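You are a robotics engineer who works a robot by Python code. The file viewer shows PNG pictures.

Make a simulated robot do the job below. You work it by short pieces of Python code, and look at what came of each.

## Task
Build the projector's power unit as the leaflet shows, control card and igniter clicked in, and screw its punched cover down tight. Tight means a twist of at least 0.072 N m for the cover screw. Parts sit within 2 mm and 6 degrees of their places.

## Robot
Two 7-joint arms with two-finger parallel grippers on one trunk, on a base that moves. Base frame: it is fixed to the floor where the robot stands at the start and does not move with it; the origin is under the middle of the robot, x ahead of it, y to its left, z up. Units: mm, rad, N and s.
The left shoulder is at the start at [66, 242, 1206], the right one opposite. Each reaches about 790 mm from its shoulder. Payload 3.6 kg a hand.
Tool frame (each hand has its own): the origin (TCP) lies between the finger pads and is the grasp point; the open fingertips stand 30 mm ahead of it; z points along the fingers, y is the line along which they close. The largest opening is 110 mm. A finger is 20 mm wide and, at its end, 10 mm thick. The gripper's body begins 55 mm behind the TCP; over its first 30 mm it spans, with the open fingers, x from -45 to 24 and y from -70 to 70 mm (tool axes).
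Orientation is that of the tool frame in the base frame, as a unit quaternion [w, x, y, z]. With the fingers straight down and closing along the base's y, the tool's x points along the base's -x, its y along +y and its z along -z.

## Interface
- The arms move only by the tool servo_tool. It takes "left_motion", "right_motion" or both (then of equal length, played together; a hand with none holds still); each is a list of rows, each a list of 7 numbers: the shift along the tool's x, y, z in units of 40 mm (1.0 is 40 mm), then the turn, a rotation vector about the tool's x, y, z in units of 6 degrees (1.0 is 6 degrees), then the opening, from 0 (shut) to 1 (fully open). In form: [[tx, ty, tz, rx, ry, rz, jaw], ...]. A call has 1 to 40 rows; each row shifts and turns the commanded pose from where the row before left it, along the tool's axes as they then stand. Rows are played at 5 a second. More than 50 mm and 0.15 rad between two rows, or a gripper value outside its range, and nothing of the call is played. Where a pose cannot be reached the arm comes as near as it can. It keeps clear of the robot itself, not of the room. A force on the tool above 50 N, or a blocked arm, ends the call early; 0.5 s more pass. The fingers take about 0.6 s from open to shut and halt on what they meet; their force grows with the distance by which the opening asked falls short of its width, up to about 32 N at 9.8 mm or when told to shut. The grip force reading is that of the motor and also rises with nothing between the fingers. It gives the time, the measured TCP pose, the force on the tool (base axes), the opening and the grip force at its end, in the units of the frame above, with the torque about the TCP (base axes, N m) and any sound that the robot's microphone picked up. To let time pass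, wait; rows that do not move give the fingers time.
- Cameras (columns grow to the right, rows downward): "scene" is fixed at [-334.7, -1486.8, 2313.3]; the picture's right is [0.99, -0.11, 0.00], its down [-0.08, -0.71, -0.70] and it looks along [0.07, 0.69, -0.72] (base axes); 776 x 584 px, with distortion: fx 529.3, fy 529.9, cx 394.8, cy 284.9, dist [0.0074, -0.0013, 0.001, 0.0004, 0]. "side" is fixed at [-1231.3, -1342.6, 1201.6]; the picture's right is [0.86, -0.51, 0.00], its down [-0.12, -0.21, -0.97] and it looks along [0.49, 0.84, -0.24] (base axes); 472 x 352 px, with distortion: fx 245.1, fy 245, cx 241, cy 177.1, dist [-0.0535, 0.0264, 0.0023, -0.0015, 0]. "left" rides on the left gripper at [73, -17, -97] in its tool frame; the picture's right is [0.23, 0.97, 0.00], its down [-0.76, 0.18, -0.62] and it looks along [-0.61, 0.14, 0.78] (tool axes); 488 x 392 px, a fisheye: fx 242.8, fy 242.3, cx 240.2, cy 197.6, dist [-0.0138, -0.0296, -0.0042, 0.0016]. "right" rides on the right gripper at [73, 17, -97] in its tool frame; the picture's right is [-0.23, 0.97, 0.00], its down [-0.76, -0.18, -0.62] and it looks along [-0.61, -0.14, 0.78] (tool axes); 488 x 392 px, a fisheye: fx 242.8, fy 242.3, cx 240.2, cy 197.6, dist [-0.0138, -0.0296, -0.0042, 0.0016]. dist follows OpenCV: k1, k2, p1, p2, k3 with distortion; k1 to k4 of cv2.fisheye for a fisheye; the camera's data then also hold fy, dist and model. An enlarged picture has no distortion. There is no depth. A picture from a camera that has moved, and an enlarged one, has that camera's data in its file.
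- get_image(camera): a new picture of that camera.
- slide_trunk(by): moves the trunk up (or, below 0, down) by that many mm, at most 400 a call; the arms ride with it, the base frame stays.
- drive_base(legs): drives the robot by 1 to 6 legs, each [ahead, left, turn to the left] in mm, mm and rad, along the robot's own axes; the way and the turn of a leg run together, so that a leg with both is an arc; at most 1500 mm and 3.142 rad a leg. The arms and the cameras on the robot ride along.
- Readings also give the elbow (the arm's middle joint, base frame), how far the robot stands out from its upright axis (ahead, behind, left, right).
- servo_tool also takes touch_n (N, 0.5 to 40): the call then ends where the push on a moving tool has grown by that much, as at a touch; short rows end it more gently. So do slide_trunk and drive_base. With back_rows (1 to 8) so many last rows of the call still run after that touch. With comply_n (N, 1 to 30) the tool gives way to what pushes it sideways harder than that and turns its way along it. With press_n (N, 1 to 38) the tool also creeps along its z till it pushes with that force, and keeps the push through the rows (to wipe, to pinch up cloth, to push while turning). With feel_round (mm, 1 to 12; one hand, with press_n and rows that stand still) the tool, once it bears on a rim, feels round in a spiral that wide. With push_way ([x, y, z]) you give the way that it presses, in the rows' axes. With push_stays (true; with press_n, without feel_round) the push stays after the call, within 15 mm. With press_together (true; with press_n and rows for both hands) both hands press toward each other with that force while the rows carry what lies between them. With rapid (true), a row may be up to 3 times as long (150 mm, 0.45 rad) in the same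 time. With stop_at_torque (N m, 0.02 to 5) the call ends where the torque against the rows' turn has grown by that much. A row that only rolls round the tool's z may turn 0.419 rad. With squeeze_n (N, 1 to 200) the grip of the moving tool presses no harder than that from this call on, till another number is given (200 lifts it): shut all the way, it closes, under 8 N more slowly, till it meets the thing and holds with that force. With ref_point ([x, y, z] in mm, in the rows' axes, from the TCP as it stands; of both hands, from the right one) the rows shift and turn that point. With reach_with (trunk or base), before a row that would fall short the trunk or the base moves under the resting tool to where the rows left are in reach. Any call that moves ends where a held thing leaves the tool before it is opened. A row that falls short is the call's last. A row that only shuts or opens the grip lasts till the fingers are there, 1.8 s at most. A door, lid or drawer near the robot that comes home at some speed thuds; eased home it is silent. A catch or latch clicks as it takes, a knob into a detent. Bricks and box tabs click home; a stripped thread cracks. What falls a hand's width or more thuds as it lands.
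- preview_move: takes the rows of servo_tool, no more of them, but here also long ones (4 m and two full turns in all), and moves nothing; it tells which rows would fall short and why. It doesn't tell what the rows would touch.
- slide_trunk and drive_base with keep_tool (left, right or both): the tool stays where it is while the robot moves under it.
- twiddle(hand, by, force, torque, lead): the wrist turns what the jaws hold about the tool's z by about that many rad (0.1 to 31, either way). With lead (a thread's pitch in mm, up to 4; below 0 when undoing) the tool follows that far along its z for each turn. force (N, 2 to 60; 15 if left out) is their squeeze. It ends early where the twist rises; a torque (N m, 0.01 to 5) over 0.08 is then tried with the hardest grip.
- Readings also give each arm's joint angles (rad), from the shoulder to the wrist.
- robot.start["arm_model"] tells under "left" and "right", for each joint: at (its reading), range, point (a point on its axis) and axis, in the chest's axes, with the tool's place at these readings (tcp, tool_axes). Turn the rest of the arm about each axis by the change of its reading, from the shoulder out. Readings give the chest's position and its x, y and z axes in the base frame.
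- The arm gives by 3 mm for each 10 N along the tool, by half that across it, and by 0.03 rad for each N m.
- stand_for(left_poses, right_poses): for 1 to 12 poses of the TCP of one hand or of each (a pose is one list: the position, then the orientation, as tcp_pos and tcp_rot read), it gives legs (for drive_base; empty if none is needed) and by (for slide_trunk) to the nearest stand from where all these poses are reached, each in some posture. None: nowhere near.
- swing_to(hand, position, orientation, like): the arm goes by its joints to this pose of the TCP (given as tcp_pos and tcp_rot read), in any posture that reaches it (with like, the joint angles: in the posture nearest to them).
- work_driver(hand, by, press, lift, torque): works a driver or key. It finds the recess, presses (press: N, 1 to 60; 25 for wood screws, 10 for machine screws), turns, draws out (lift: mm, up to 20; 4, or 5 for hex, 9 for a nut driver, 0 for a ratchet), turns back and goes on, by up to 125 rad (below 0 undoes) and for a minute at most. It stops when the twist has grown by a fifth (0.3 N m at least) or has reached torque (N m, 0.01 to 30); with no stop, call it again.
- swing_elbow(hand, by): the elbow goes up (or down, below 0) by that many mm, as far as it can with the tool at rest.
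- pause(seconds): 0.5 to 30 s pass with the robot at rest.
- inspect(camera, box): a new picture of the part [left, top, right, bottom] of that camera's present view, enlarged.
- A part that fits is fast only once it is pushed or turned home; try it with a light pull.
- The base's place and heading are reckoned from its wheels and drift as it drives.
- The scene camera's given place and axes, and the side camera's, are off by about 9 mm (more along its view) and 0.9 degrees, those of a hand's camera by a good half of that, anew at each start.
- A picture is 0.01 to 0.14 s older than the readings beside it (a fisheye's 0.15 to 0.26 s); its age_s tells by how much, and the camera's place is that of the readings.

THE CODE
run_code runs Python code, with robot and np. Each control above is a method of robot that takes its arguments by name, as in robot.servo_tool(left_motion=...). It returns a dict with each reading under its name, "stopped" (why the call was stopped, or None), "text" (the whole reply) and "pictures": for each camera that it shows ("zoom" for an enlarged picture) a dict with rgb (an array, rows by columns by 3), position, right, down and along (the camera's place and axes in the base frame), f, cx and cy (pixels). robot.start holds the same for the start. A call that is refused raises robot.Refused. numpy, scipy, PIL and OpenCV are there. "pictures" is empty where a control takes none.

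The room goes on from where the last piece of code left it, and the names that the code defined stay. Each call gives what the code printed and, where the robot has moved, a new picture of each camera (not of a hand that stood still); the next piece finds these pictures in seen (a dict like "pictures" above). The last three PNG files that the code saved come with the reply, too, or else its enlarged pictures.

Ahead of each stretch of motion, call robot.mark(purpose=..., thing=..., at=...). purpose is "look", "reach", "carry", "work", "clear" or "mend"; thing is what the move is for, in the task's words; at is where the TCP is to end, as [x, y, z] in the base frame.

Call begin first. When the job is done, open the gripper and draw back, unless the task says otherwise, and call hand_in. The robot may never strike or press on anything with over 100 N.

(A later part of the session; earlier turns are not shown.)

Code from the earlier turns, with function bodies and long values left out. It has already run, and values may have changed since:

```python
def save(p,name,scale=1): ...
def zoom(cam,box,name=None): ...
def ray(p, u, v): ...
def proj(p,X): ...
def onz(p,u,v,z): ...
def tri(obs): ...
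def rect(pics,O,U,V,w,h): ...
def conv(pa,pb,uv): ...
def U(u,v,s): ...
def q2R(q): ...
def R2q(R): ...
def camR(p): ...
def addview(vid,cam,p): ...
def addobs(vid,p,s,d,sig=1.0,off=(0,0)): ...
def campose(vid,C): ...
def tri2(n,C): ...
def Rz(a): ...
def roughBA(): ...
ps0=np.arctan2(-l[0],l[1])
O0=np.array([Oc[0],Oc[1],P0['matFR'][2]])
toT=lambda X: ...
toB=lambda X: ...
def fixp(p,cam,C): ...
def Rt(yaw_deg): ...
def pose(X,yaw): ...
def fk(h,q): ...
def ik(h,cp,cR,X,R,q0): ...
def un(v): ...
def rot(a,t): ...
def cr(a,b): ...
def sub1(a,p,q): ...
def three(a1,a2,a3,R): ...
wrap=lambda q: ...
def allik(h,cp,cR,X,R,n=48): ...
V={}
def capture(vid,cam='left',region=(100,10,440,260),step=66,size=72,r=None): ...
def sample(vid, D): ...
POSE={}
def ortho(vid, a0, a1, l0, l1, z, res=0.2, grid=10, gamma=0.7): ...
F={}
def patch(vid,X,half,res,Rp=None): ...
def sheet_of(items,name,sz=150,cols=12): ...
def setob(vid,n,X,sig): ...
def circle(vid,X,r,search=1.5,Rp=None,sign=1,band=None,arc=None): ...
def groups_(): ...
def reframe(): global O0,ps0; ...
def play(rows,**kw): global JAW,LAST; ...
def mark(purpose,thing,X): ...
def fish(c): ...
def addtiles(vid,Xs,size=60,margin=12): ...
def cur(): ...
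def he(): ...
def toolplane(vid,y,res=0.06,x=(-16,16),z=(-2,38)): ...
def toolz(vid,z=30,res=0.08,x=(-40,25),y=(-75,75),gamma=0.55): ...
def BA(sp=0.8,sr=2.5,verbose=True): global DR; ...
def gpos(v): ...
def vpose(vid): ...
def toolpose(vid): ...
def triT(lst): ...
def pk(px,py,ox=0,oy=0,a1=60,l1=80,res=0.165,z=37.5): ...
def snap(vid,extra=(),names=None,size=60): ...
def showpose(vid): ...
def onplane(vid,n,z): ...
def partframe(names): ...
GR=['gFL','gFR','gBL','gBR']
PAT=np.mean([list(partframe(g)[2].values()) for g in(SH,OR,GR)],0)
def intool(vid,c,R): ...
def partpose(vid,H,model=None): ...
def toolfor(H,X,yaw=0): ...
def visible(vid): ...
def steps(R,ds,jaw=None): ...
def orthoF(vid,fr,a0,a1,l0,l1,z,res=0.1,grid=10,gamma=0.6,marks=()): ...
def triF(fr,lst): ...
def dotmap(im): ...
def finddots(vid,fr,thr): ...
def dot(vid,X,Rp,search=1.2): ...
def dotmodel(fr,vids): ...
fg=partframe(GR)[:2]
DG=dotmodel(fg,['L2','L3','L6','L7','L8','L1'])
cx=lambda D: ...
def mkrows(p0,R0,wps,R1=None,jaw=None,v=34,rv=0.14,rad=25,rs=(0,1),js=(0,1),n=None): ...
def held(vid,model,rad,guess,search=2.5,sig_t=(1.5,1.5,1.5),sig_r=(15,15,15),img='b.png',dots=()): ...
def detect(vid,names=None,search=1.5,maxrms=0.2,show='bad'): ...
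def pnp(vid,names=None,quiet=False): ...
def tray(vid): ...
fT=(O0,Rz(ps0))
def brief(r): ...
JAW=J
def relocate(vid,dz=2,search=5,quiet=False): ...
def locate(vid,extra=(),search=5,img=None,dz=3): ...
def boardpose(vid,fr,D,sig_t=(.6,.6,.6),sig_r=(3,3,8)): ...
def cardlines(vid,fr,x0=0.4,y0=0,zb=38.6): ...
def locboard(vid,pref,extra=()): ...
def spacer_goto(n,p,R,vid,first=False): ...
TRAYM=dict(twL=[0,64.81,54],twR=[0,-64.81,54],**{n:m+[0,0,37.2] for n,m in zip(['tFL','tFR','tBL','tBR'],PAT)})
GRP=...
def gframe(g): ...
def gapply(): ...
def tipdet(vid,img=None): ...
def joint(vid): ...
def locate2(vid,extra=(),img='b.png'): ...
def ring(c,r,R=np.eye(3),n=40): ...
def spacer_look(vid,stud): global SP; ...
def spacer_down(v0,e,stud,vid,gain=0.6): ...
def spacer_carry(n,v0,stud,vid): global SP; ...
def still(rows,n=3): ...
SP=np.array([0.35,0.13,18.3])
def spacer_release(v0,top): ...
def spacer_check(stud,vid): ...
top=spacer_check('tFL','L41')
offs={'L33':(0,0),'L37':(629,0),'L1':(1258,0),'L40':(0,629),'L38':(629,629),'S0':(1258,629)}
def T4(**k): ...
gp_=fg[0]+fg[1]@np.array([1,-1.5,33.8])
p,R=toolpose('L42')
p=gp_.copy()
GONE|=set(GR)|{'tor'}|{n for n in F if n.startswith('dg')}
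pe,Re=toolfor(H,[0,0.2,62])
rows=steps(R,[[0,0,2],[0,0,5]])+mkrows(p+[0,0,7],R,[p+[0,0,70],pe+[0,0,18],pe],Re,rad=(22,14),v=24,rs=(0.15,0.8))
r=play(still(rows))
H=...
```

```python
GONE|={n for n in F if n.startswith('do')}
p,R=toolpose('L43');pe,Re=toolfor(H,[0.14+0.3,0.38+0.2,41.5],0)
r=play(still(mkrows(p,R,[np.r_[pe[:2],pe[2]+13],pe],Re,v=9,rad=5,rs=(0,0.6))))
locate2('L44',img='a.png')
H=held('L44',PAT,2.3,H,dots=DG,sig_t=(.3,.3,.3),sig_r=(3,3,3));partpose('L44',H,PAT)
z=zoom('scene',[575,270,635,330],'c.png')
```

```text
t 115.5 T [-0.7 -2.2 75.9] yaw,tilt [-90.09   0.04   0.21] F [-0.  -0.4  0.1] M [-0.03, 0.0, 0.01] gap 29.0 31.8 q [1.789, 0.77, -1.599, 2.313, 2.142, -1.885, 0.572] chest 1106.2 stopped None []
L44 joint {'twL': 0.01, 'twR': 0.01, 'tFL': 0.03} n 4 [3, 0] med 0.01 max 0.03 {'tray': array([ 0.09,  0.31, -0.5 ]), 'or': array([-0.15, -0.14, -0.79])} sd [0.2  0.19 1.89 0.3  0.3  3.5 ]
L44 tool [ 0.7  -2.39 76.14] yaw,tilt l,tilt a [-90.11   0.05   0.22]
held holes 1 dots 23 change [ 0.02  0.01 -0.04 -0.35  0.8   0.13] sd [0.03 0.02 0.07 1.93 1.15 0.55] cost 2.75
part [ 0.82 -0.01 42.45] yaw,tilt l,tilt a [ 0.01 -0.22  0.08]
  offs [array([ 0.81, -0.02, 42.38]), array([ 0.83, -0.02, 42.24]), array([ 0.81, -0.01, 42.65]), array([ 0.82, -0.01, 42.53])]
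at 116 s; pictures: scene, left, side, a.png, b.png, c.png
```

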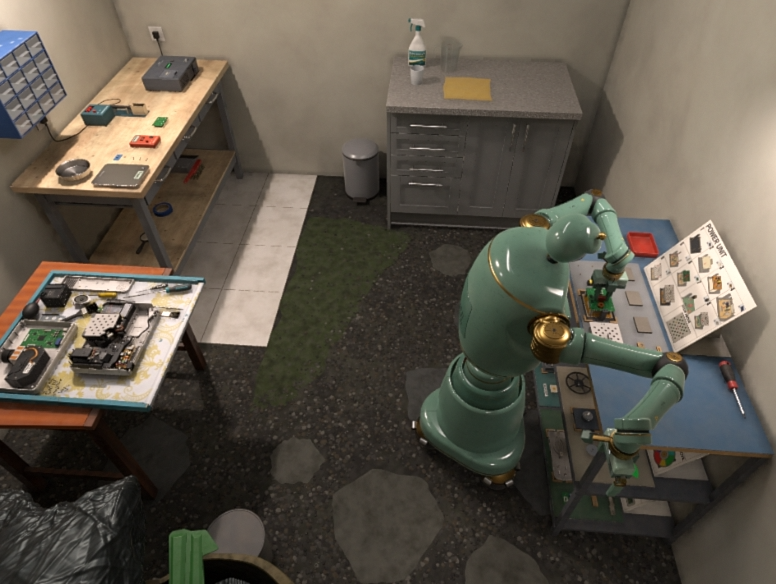

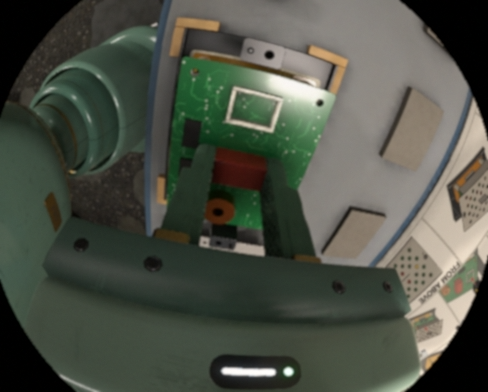

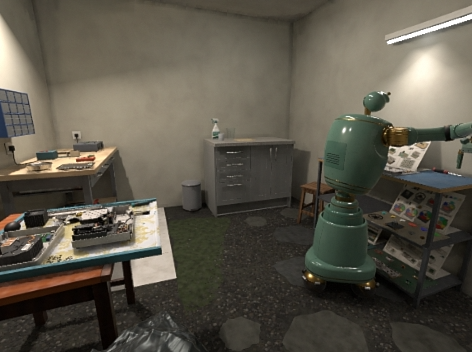

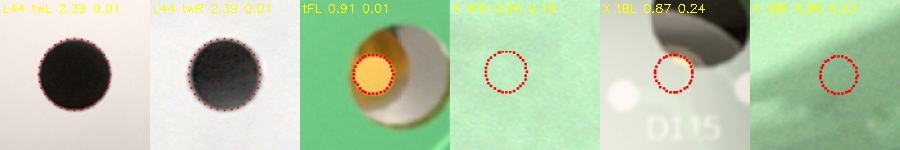

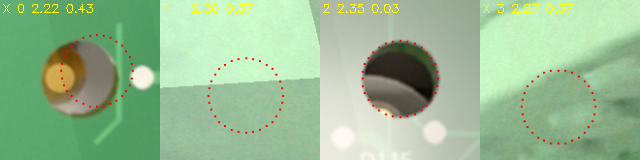

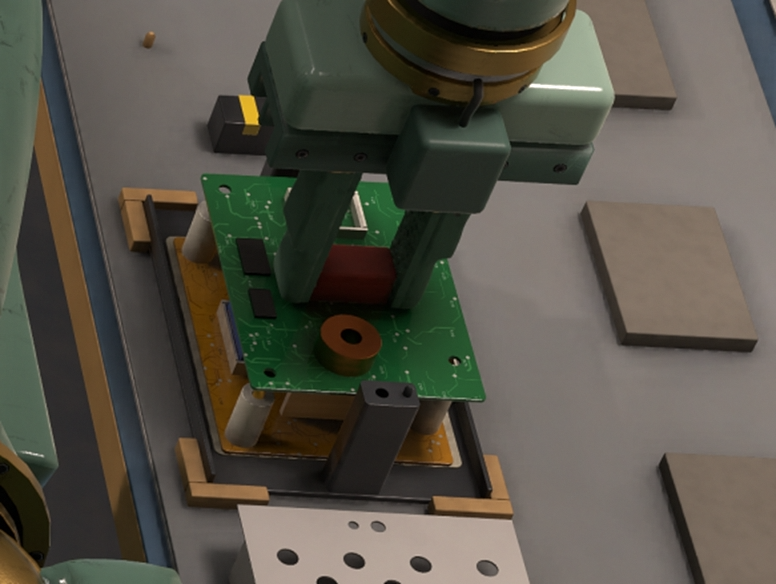

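```python
p,R=toolpose('L44')
r=play(still(steps(R,[[-0.45,0.2,-1.5]]+[[0,0,-1.8]]*5+[[0,0,-1.1]]*2),2),touch_n=4.5)
locate2('L45',img='a.png')
H=held('L45',[],2.3,H,dots=DG,sig_t=(.3,.3,.3),sig_r=(3,3,3));fg2=partpose('L45',H,PAT)
z=zoom('scene',[575,270,635,330],'c.png')
```

```text
t 117.9 T [-0.8 -2.6 64.2] yaw,tilt [-90.18  -0.07   0.2 ] F [-0.7 -1.   0.3] M [0.0, -0.02, -0.05] gap 29.0 31.6 q [1.759, 0.77, -1.609, 2.314, 2.1, -1.874, 0.569] chest 1106.2 stopped stopped in row 9 (left hand): the force on the tool changed by as much as was asked; the commanded pose now lies on the row's line, as far along as the tool got []
L45 joint {'twL': 0.01, 'tFL': 0.01, 'tBL': 0.01} n 3 [3, 0] med 0.01 max 0.01 {'tray': array([ 0.1 ,  0.27, -1.23]), 'or': array([-0.15, -0.14, -0.79])} sd [0.29 0.3  2.46 0.3  0.3  3.5 ]
L45 tool [-0.51 -2.33 65.38] yaw,tilt l,tilt a [-90.15  -0.04   0.19]
held holes 0 dots 22 change [-0.01  0.    0.02 -0.19 -0.27 -0.2 ] sd [0.03 0.02 0.07 1.96 1.25 0.58] cost 1.94
part [-0.33  0.02 31.67] yaw,tilt l,tilt a [-0.02 -0.32  0.03]
  offs [array([-0.32,  0.03, 31.5 ]), array([-0.35,  0.03, 31.45]), array([-0.32,  0.01, 31.89]), array([-0.34,  0.01, 31.85])]
at 118 s; pictures: scene, left, side, a.png, c.png
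```

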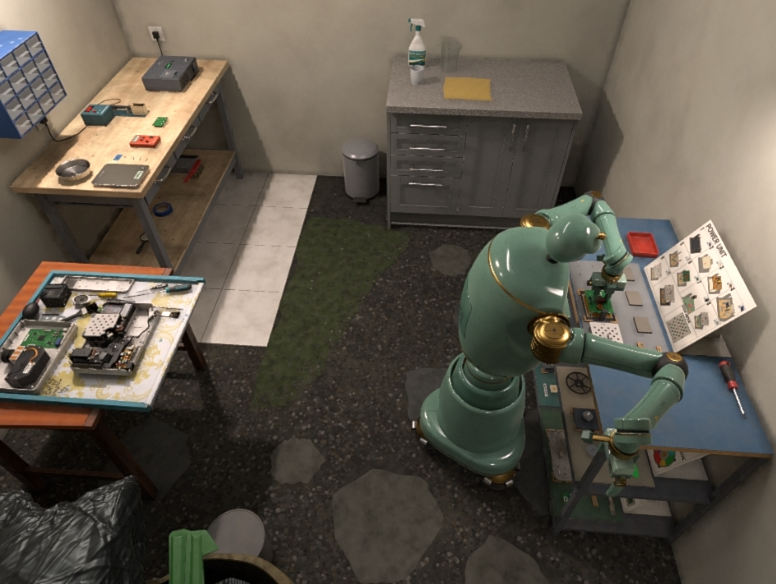

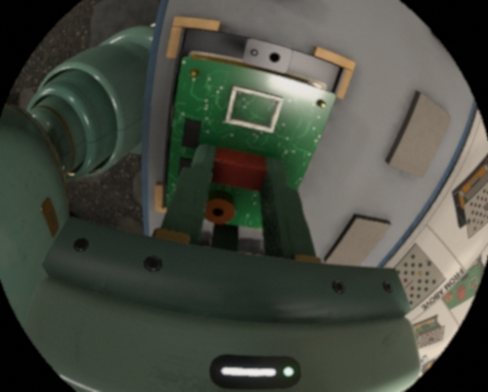

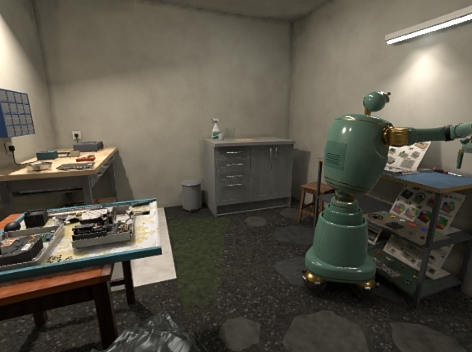

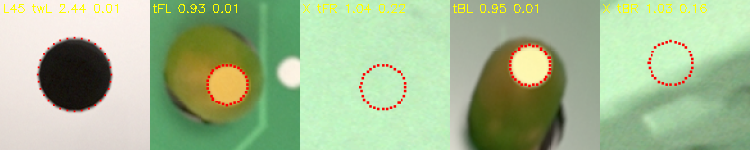

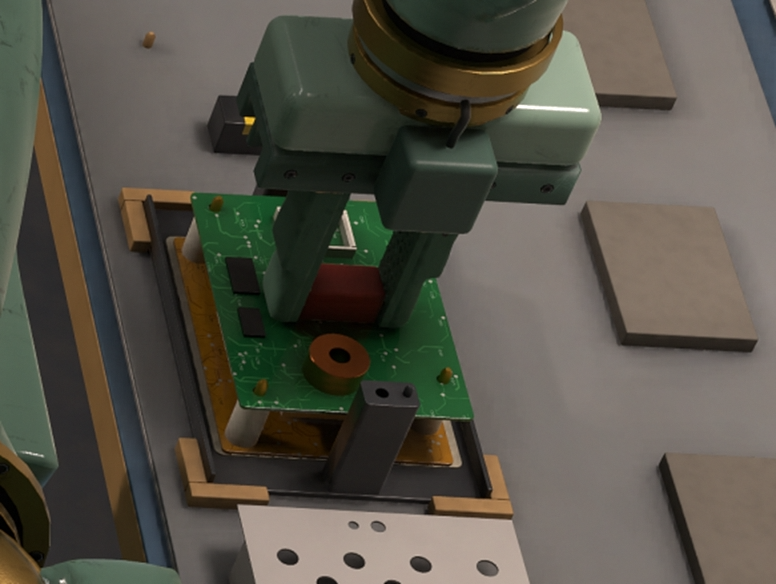

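```python
del GRP['or']
GRP['gr']=dict(model={'dg%d'%i:m for i,m in enumerate(DG)},x=np.array([-0.33,0.02,0.0]),z=31.4);gapply()
GONE-={n for n in F if n.startswith('dg')}
p,R=toolpose('L45');mark('clear','green board',p+[0,0,42])
r=play([[0,0,0,0,0,0,38/110]])
gp_=toB([-6.04,114.6,38.5])
rows=mkrows(p,R,[np.r_[p[:2],O0[2]+106],np.r_[gp_[:2],O0[2]+106],gp_+[0,0,0.5]],Rt(-90),jaw=34/110,rad=(20,18),v=30,js=(0.3,0.5),rs=(0.16,0.85))
mark('reach','igniter',gp_)
r=play(still(rows))
locate2('L46',[gp_-[0,0,21],gp_-[0,0,35]],img='b.png')
def box(c,ha,hl): return [np.array(c)+[sa*ha,sl*hl,0] for sa,sl in((1,1),(1,-1),(-1,-1),(-1,1),(1,1))]
save(orthoF('L46',fT,-30,18,92,140,18.04,0.06,5,0.5,marks=[box([-6.04,114.6,18.04],3,8.1)]),'a.png')
```

```text
t 118.4 T [-0.3 -2.7 63.8] yaw,tilt [-90.22   0.17   0.13] F [-0.7  0.8  0.8] M [-0.02, 0.01, 0.0] gap 38.0 0.0 q [1.756, 0.77, -1.607, 2.309, 2.1, -1.873, 0.564] chest 1106.3 stopped None []
t 121.1 T [ -5.1 114.8  37.4] yaw,tilt [-90.07   0.09   0.06] F [-0.  -0.4  0. ] M [0.02, -0.02, 0.01] gap 34.2 0.1 q [1.634, 1.199, -1.58, 2.368, 1.977, -1.813, 0.171] chest 1106.2 stopped None []
L46 NO FEATURES
L46 NO FEATURES
Traceback (most recent call last):
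  File "code72", line 10, in <module>
    locate2('L46',[gp_-[0,0,21],gp_-[0,0,35]],img='b.png')
    ~~~~~~~^^^^^^^^^^^^^^^^^^^^^^^^^^^^^^^^^^^^^^^^^^^^^^^
  File "code54", line 41, in locate2
    detect(vid,ns,search=1.6);pnp(vid,quiet=True);it=detect(vid,ns,search=1.2,show='all');it=[i for i in it if ' tw' in i[0]]+tipdet(vid);joint(vid)
                                                                                                                                          ~~~~~^^^^^
  File "code54", line 34, in joint
    s=least_squares(f,x);s=least_squares(f,s.x,loss='cauchy',f_scale=2);POSE[vid]=g(s.x)
  File "code54", line 30, in f
    d=x[6+3*j:9+3*j];c=gframe(gs[j])[0];X[ii]=(X0[ii]-c)@Rz(d[2]/1000).T+c+Rz(ps0)@[d[0],d[1],0]
                                               ~~~~~~^~
ValueError: operands could not be broadcast together with shapes (0,) (3,)
at 121 s; pictures: scene, left, side, 1328_zoom.png, 1329_zoom.png
```

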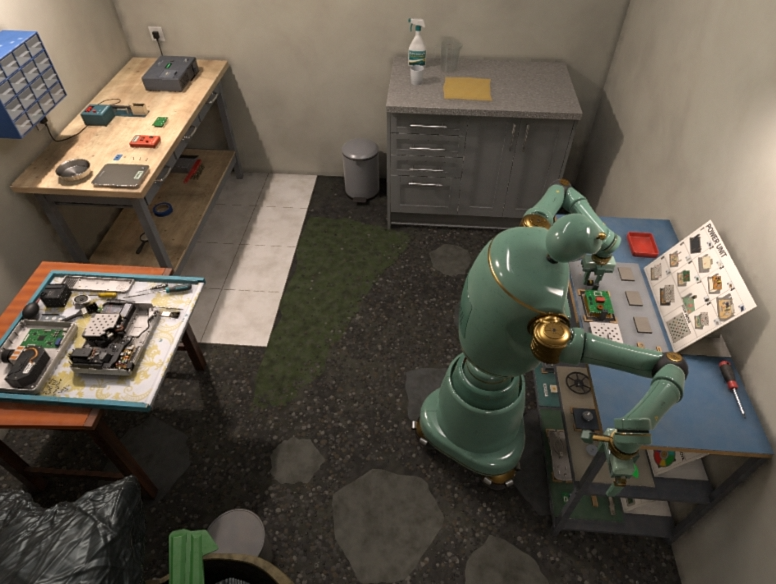

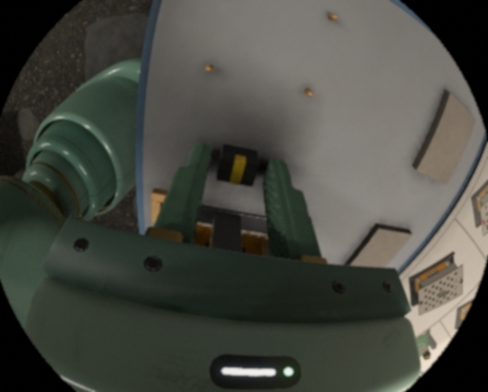

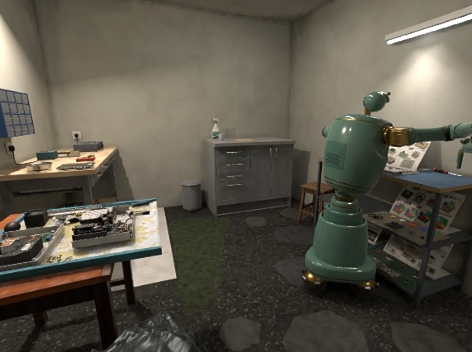

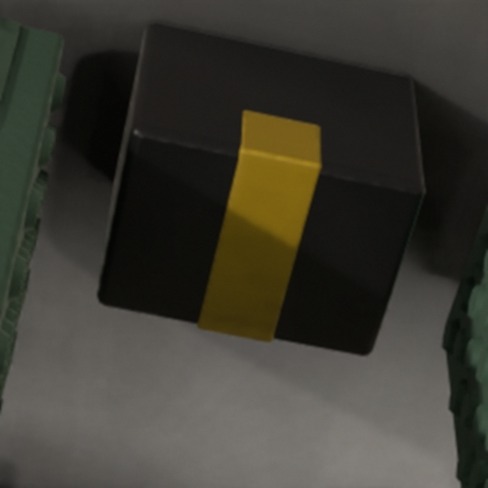

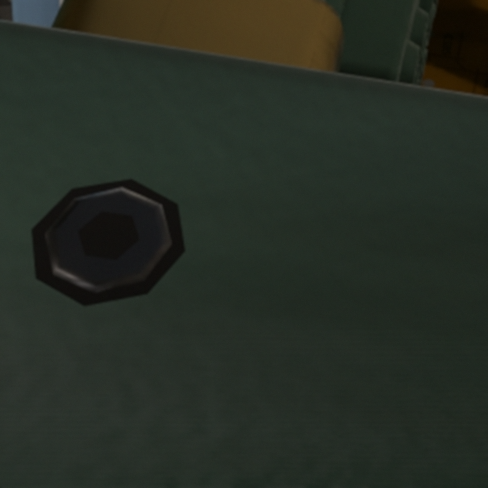

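```python
pegs=['spFR','spBR','spBL']
POSE.pop('L46',None);o,R=vpose('L46');POSE['L46']=(o+[0,-1,1.2],R)
addtiles('L46',[F[n][0]-[0,0,20] for n in pegs],size=50)
capture('S4',cam='scene',region=(570,250,620,295),step=50,size=45);POSE['S4']=POSE['S0']
ims=[]
for v in('L46','S4'):
    ims.append(np.hstack([orthoF(v,(np.r_[F[n][0][:2],O0[2]],Rz(ps0)),-8,8,-8,8,6,0.04,2) for n in pegs]))
save(np.vstack(ims),'a.png')
def box(c,ha,hl): return [np.array(c)+[sa*ha,sl*hl,0] for sa,sl in((1,1),(1,-1),(-1,-1),(-1,1),(1,1))]
save(orthoF('L46',fT,-30,18,92,140,18.04,0.06,5,0.5,marks=[box([-6.04,114.6,18.04],3,8.1)]),'b.png');showpose('L46')
```

```text
L46 tool [ -4.84 113.32  39.18] yaw,tilt l,tilt a [-90.07   0.09   0.06]
at 121 s; pictures: a.png, b.png
```

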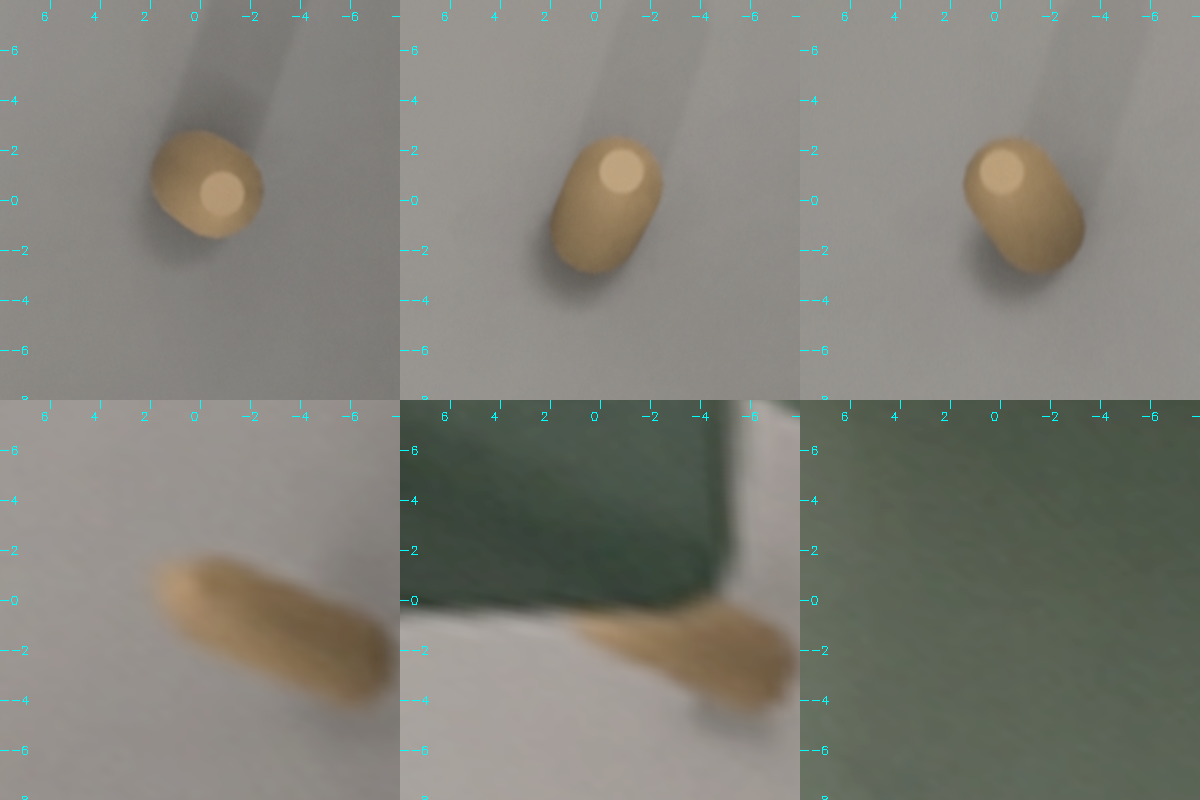

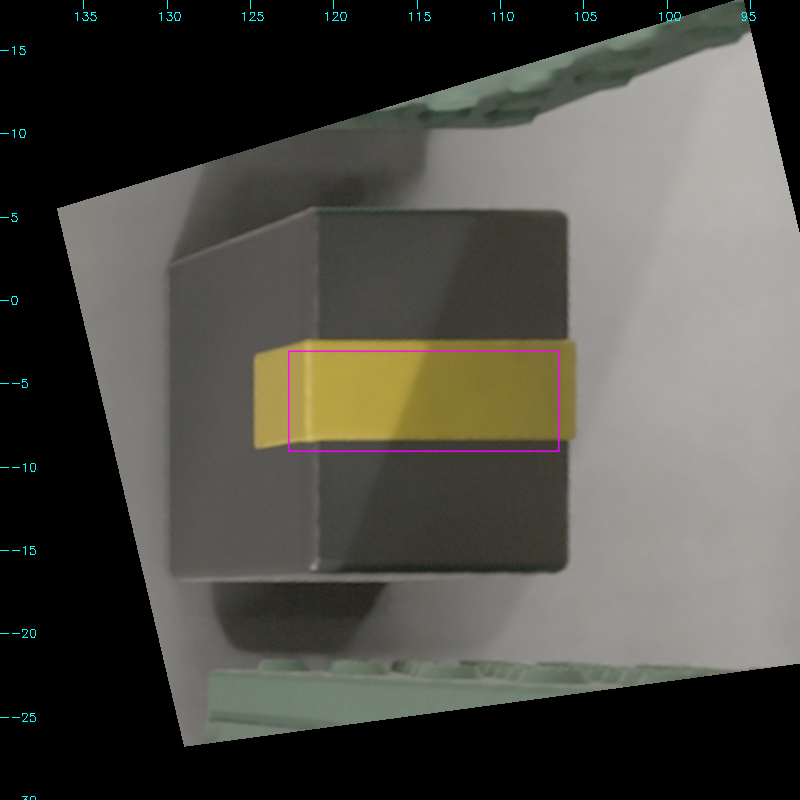

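```python
for n,(px,py),k in zip(pegs,[(222,193),(621.5,171),(1001.5,171.5)],range(3)):
    c=toT(F[n][0]);F['peg'+n]=[toB([c[0],c[1],7.1]),None];setob('L46','peg'+n,toB([c[0]+8-py*0.04,c[1]+8-(px-400*k)*0.04,6]),0.08);GONE.add('peg'+n)
for n,X,(px,py) in(('ib1',[-3.04,122.67,18.04],(305,340)),('ib2',[-9.04,106.51,18.04],(576,439.5))):
    F[n]=[toB(X),None];setob('L46',n,toB([18-py*0.06,140-px*0.06,18.04]),0.08);GONE.add(n)
pnp('L46');p,R=showpose('L46')
IG=R.T@(toB([-6.04,114.6,18.04])-p);print(IG)
r=play(still([[0,0,0,0,0,0,0]],1))
assert 19<r['left_finger_gap']<24
IG[1]=0.1
fg2=gframe('gr');pe=fg2[0]+fg2[1]@[-0.05,33.85,5.4+4.5]-Rt(-90)@(IG+[0,0,18])
mark('carry','igniter',pe-[0,0,10])
rows=steps(R,[[0,0,3]])+mkrows(p+[0,0,3],R,[np.r_[p[:2],O0[2]+114],np.r_[pe[:2],O0[2]+114],pe],Rt(-90),rad=(18,12),v=26)
r=play(still(rows))
def ig_look(vid):
    p,R=cur();locate2(vid,[p+R@IG,p+R@(IG+[8,0,20]),p+R@(IG+[8,12,20]),p+R@(IG+[8,-12,20])],img=None)
    return ig_draw(vid)
def ig_draw(vid):
    p,R=toolpose(vid);fr=gframe('gr');T=lambda X:fr[1].T@(p+R@np.array(X)-fr[0])
    e=T(IG+[0,0,18])-[-0.05,33.85,0];print('igniter bottom - seat',e.round(2))
    mk=[[T(x) for x in box(IG,8.1,3)],[T(x) for x in box(IG+[0,0,18],7.9,10.9)],box([-0.05,33.85,5.4],13.2,10.23)]
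    save(np.hstack([orthoF(vid,fr,-22,22,8,52,5.4,0.055,5,0.5,marks=k) for k in([],mk)]),'a.png');return e
if not r['stopped']: e=ig_look('L47')
```

```text
L46 {'pegspFR': 0.04, 'pegspBR': 0.04, 'pegspBL': 0.02, 'ib1': 0.03, 'ib2': 0.04} n 5 med 0.04 max 0.04 dev [-0.4 -0.3  0.4 -0.8 -0.6  0.4] tip sd [0.08 0.07 0.18]
L46 tool [ -5.4  113.89  38.4 ] yaw,tilt l,tilt a [-90.11   0.09   0.01]
[ 0.708 -0.611 20.36 ]
t 121.9 T [ -4.6 114.8  37.2] yaw,tilt [-90.07   0.12   0.08] F [-0.4  1.   1.2] M [-0.02, -0.02, 0.01] gap 20.8 31.9 q [1.632, 1.197, -1.58, 2.367, 1.977, -1.813, 0.169] chest 1106.3 stopped None []
t 124.6 T [-0.5 34.  79.1] yaw,tilt [-90.13  -0.01  -0.02] F [ 0.2 -0.3 -0.7] M [-0.02, 0.0, 0.0] gap 20.8 32.2 q [1.78, 0.908, -1.573, 2.353, 2.161, -1.906, 0.483] chest 1106.2 stopped None []
L47 joint {'twL': 0.0, 'tBL': 0.02} n 18 [2, 16] med 0.02 max 0.06 {'tray': array([-0.17,  0.28,  0.03]), 'gr': array([ 0.12, -0.05, -1.24])} sd [0.35 0.22 2.56 0.36 0.22 2.15]
L47 tool [-1.32 33.6  80.37] yaw,tilt l,tilt a [-90.14   0.03   0.07]
igniter bottom - seat [-1.35  0.55 10.61]
at 125 s; pictures: scene, left, side, a.png
```

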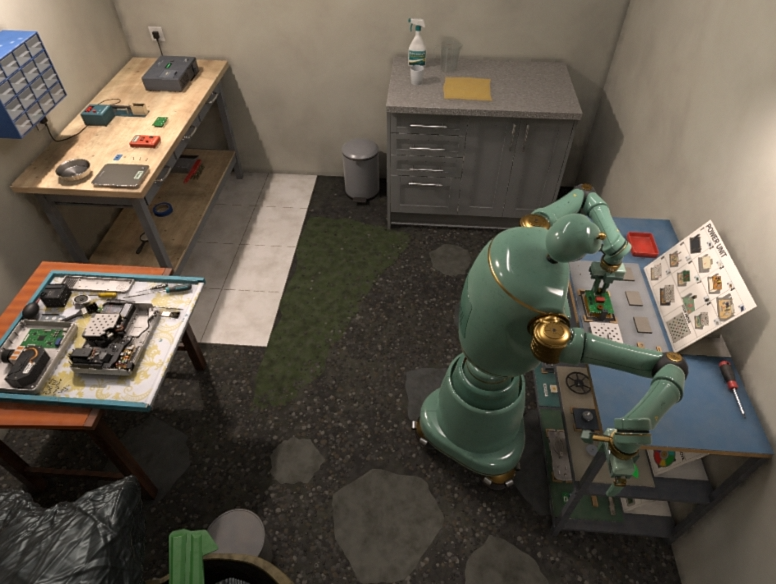

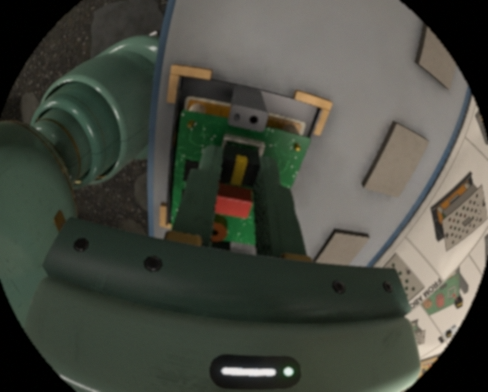

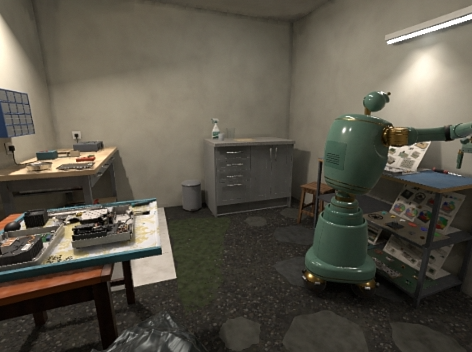

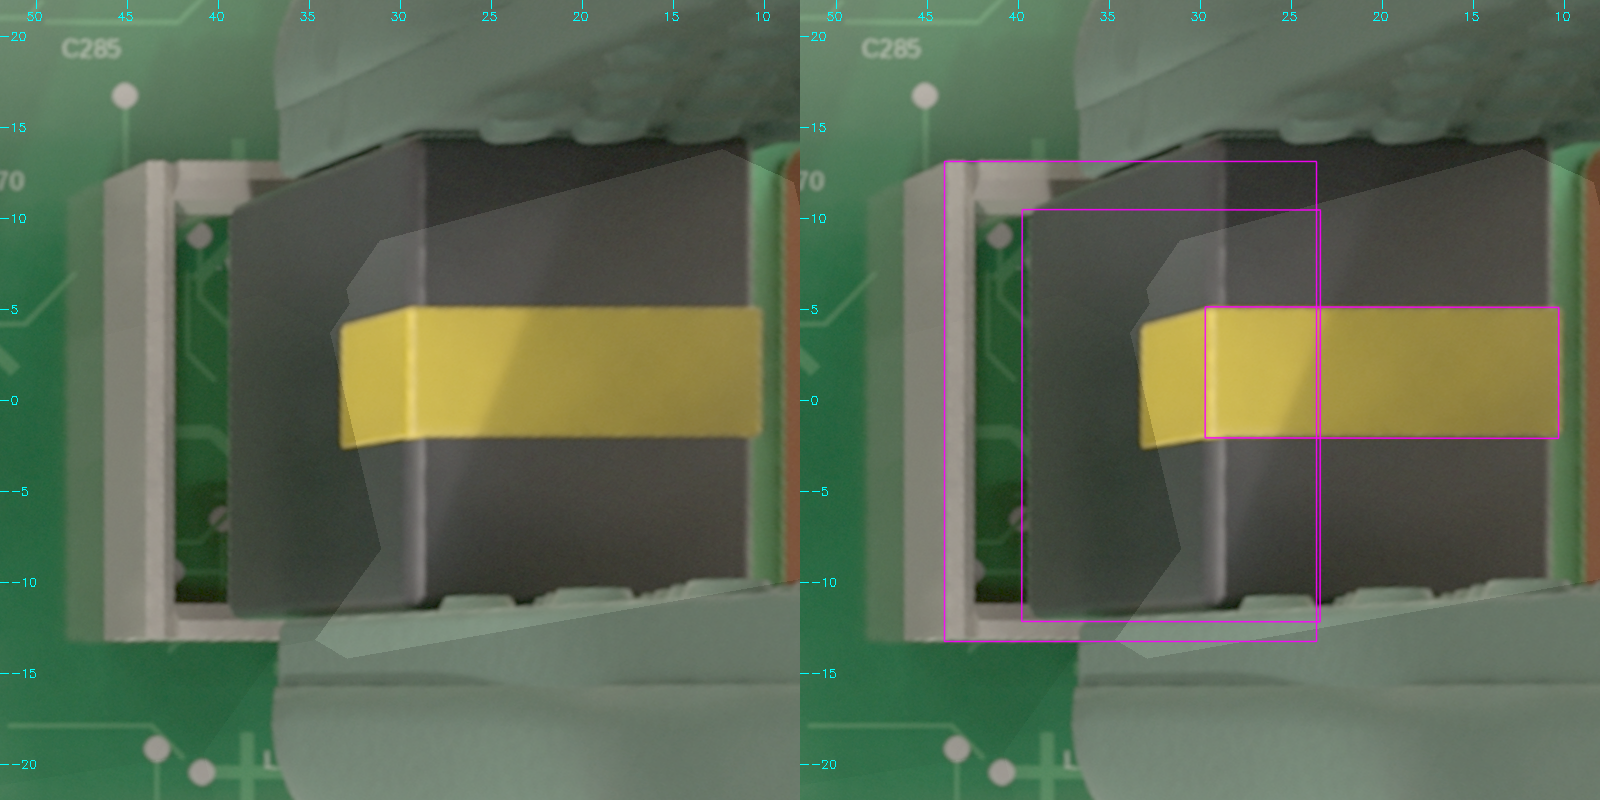

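```python
p,R=toolpose('L47');mark('work','igniter',p+Rz(ps0)@[1.3,-0.5,-10.6])
r=play(still(steps(R,[[0.95,-0.35,-1.5],[0,0,-2]]+[[0,0,-1.3]]*9),2),touch_n=10)
e=ig_look('L48')
```

```text
t 127.6 T [ 0.7 33.3 69.1] yaw,tilt [-90.18   0.33  -0.09] F [-0.8 -0.   2.8] M [0.01, 0.06, 0.02] gap 20.8 32.5 q [1.747, 0.904, -1.58, 2.342, 2.121, -1.892, 0.469] chest 1106.2 stopped stopped in row 13 (left hand): the force on the tool changed by as much as was asked; the commanded pose now lies on the row's line, as far along as the tool got ['heard: snap']
L48 joint {'twL': 0.01, 'tBL': 0.01} n 15 [2, 13] med 0.03 max 0.07 {'tray': array([-0.19,  0.14,  0.09]), 'gr': array([ 0.16,  0.04, -1.02])} sd [0.22 0.23 2.46 0.22 0.23 2.11]
L48 tool [ 0.27 33.13 69.43] yaw,tilt l,tilt a [-90.19   0.36   0.01]
igniter bottom - seat [-0.01 -0.04 -0.33]
at 128 s; pictures: scene, left, side, a.png
```

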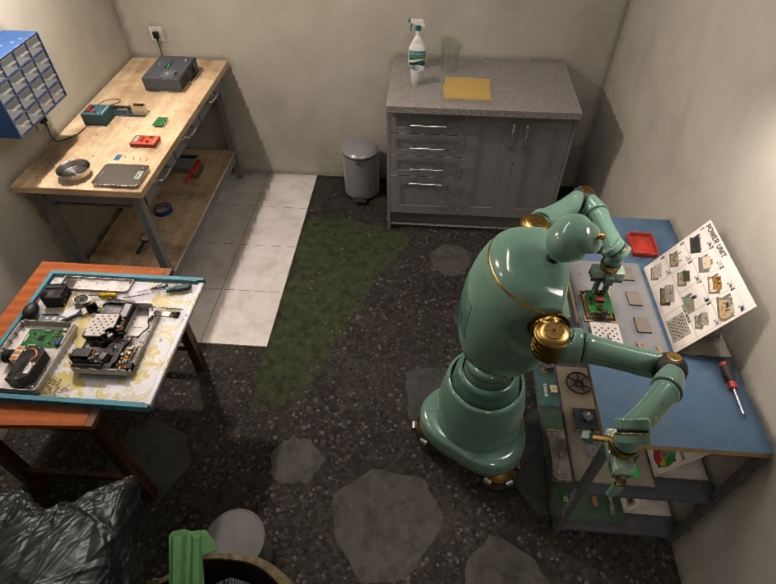

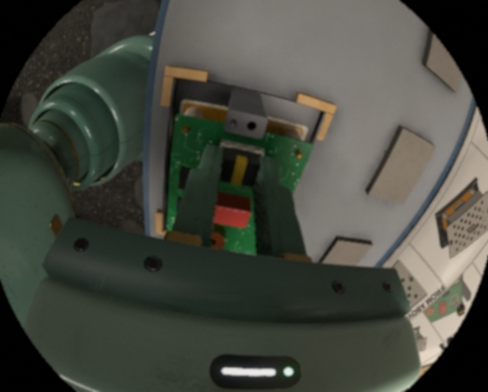

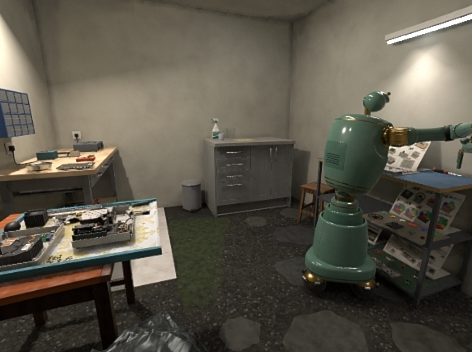

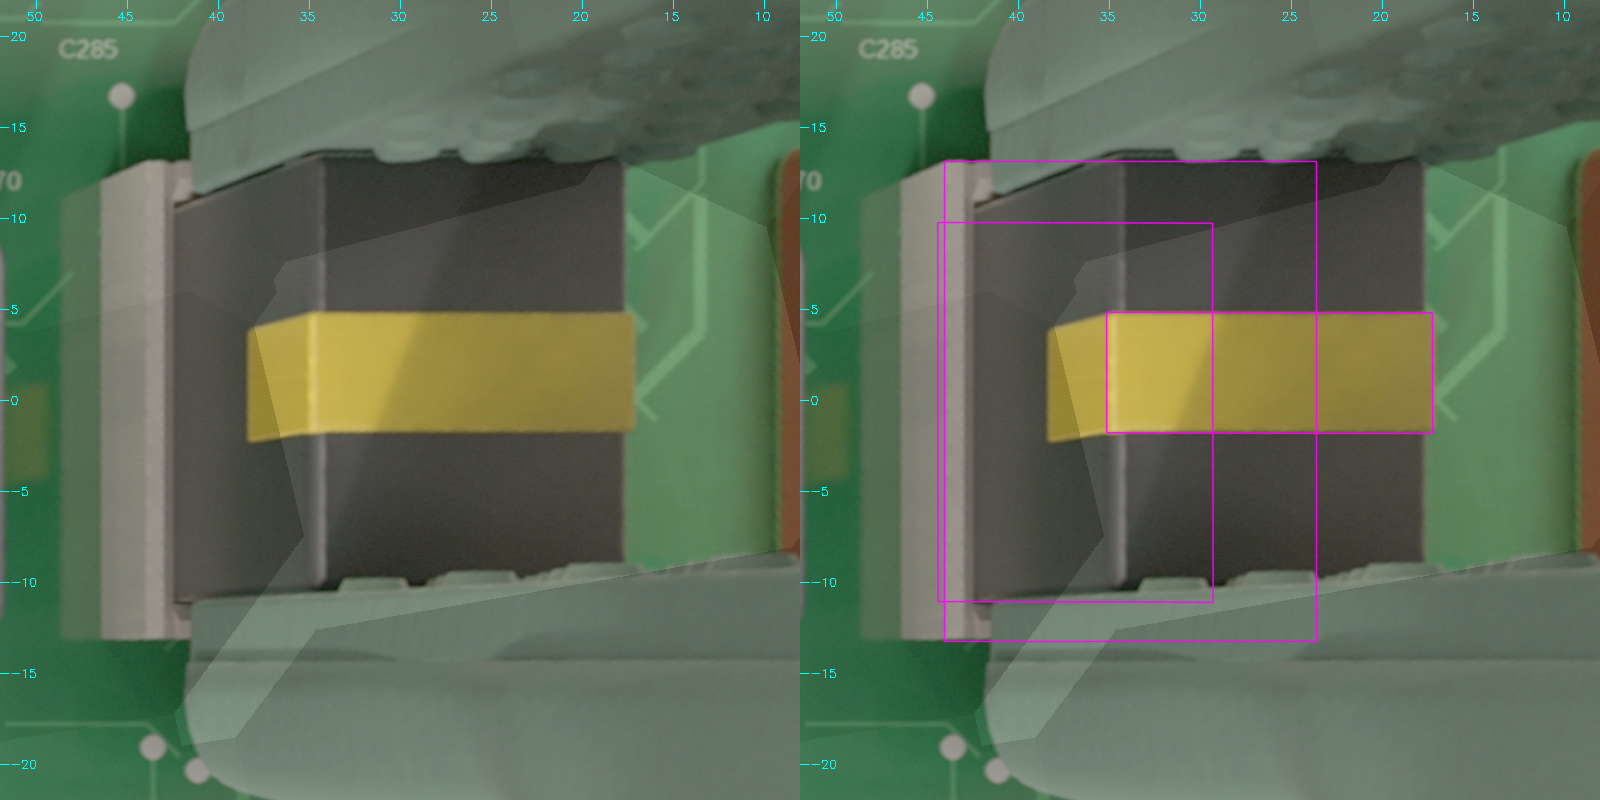

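```python
p,R=toolpose('L48')
r=play(still(steps(R,[[0,0,1.3],[0,0,1.3]])))
locboard('L49','dg',[p+R@IG,p+R@(IG+[8,0,20])]);ig_draw('L49')
cc=(F['chL'][0]+F['chR'][0])/2;l=F['chL'][0]-F['chR'][0];fc=(cc,Rz(np.arctan2(-l[0],l[1])));print(toT(cc),np.linalg.norm(l))
save(np.vstack([np.hstack([orthoF(v,fc,-18,18,-25,25,14,0.08,5) for v in vv]) for vv in(('L2','L34','L35'),('L19','L21','S0'))]),'b.png')
```

```text
t 128.7 T [ 1.4 33.9 70.4] yaw,tilt [-90.14   0.5   -0.01] F [-3.8  0.1 -1.5] M [0.02, 0.12, 0.0] gap 20.8 31.6 q [1.754, 0.906, -1.58, 2.337, 2.135, -1.894, 0.464] chest 1106.3 stopped None []
L49 {} n 13 med 0.03 max 0.07 dev [-0.7 -0.1 -1.2 -0.1  0.5  2.4] tip sd [0.04 0.09 0.15]
L49 tool [ 0.31 33.17 69.52] yaw,tilt l,tilt a [-90.23   0.4    0.01]
igniter bottom - seat [ 0.01 -0.   -0.24]
[   0.038 -167.547   23.057] 129.63649730376682
at 129 s; pictures: scene, side, a.png, b.png
```

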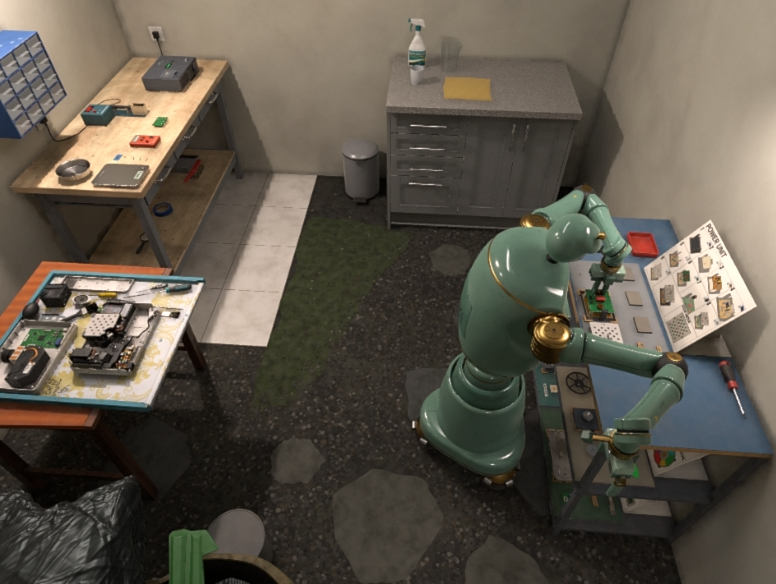

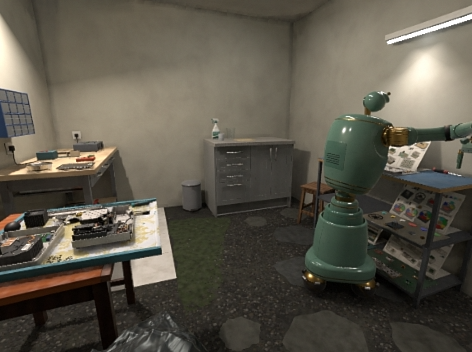

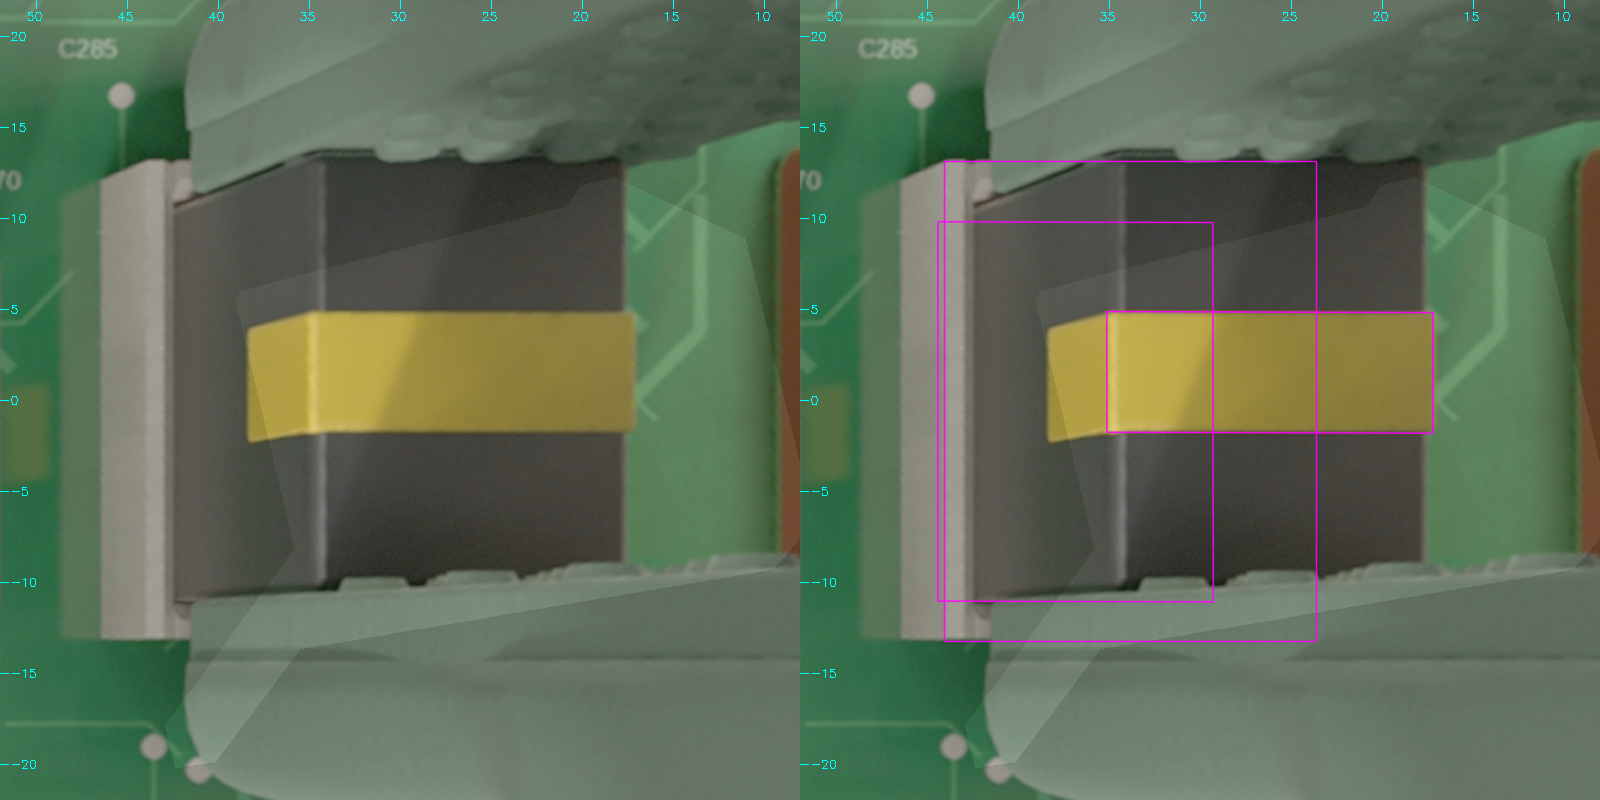

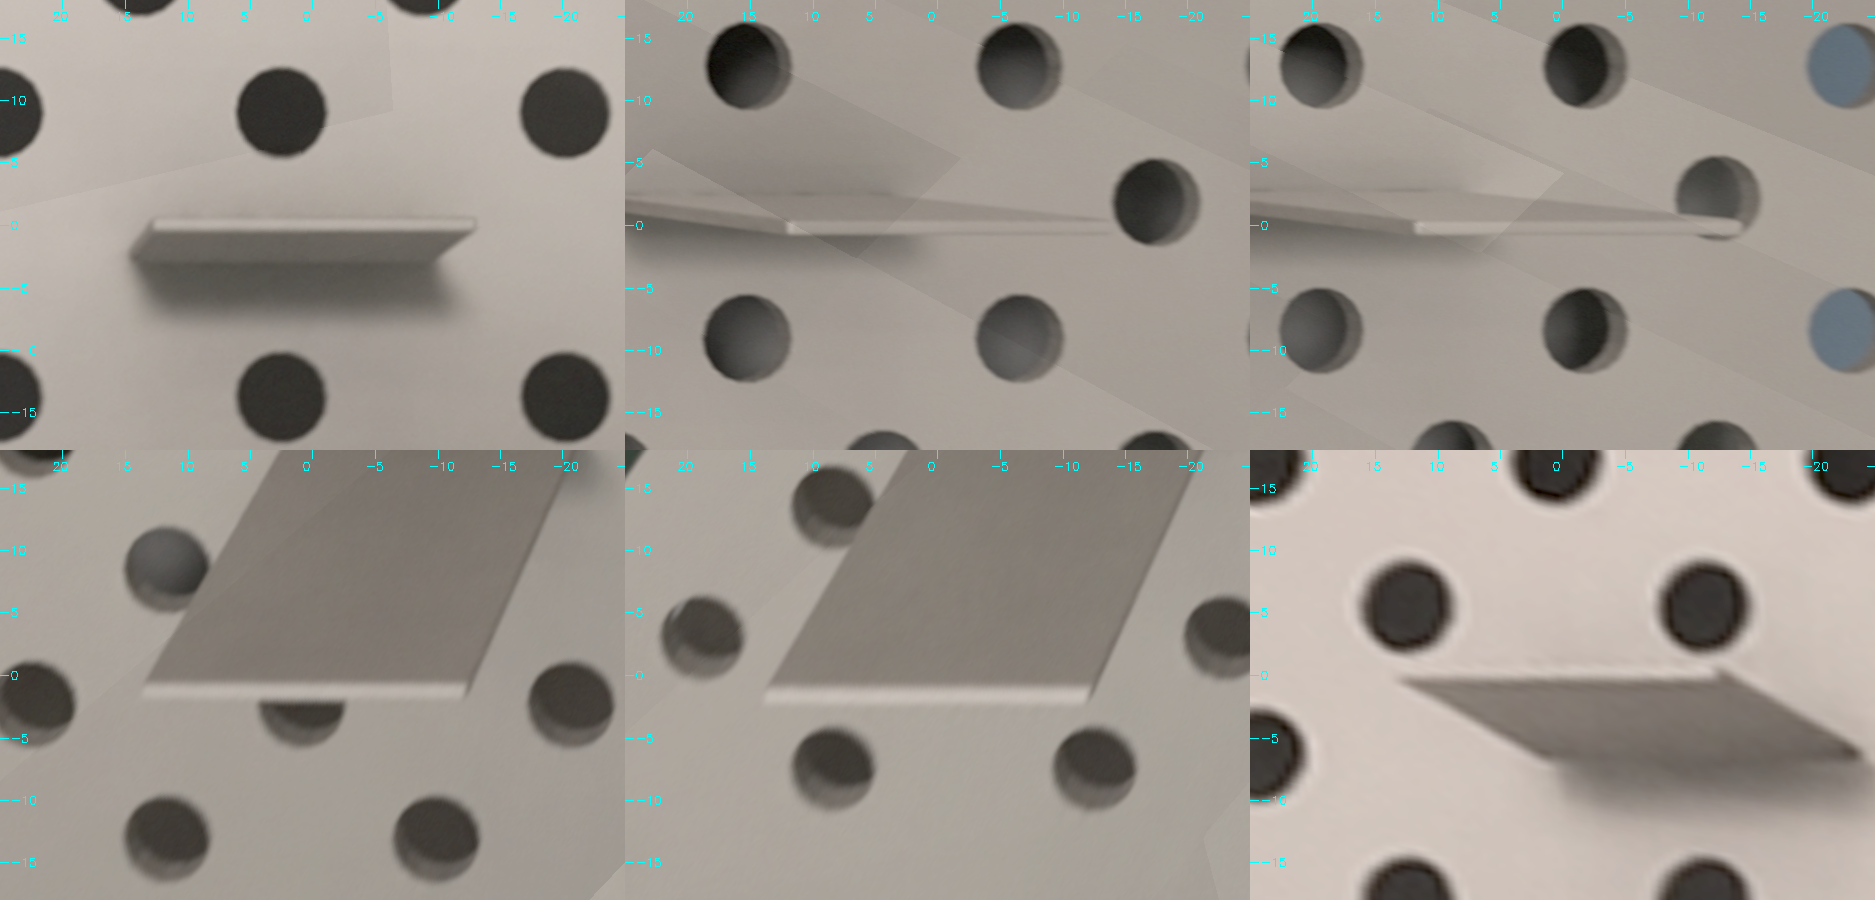

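```python
p,R=toolpose('L48');gp_=fc[0]+[0,0,33.8]
J=JAW;JAW=30/110
rows=mkrows(p,R,[np.r_[p[:2],O0[2]+108],np.r_[gp_[:2],O0[2]+106],gp_+[0,0,0.6]],Rt(-90),jaw=16/110,rad=(18,22),v=32,js=(0.25,0.6),rs=(0.16,0.85));JAW=J
pv=robot.preview_move(left_motion=rows)['text'];print(pv)
r=play(steps(R,[[-0.3,0,-1.9]]))
mark('clear','igniter',p+[0,0,38])
r=play([[0,0,0,0,0,0,30/110]])
if pv.startswith('every'):
    mark('reach','punched cover',gp_)
    r=play(still(rows))
    locate2('L50',[gp_-[0,0,22]],img=None)
    p,R=toolpose('L50');print(R.T@(gp_-p))
    save(toolz('L50',z=19,x=(-30,40),y=(-40,40),res=0.1),'a.png')
    capture('S5',cam='scene',region=(575,272,635,332),step=60,size=60);POSE['S5']=POSE['S0'];save(V['S5']['tiles'][0],'b.png',1.5)
```

```text
every row is in reach
t 129.2 T [ 0.5 34.  68.6] yaw,tilt [-90.12   0.36  -0.07] F [-1.6  0.7 -0.7] M [0.03, 0.05, 0.01] gap 20.8 32.1 q [1.749, 0.906, -1.58, 2.34, 2.124, -1.892, 0.468] chest 1106.3 stopped None []
t 129.9 T [ 0.8 33.9 68.7] yaw,tilt [-90.12   0.41  -0.06] F [-0.5 -0.1  0.2] M [-0.01, 0.04, 0.02] gap 30.1 0.1 q [1.749, 0.906, -1.58, 2.34, 2.126, -1.894, 0.468] chest 1106.3 stopped None []
t 132.8 T [   0.7 -168.1   55.4] yaw,tilt [-90.21   0.02  -0.21] F [ 0.3 -0.6  0.1] M [-0.01, -0.01, 0.01] gap 14.8 0.1 q [1.787, 0.195, -1.655, 1.969, 2.086, -1.803, 0.766] chest 1105.8 stopped None []
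L50 joint {} n 21 [0, 0] med 0.03 max 0.08 {'tray': array([-0.19,  0.14,  0.09]), 'gr': array([ 0.16,  0.04, -1.02])} sd [0.3 0.3 3.5 0.3 0.3 3.5]
L50 tool [   1.24 -167.51   56.96] yaw,tilt l,tilt a [-90.06   0.05  -0.17]
[-0.041 -1.205  0.1  ]
at 133 s; pictures: scene, left, side, a.png, b.png
```

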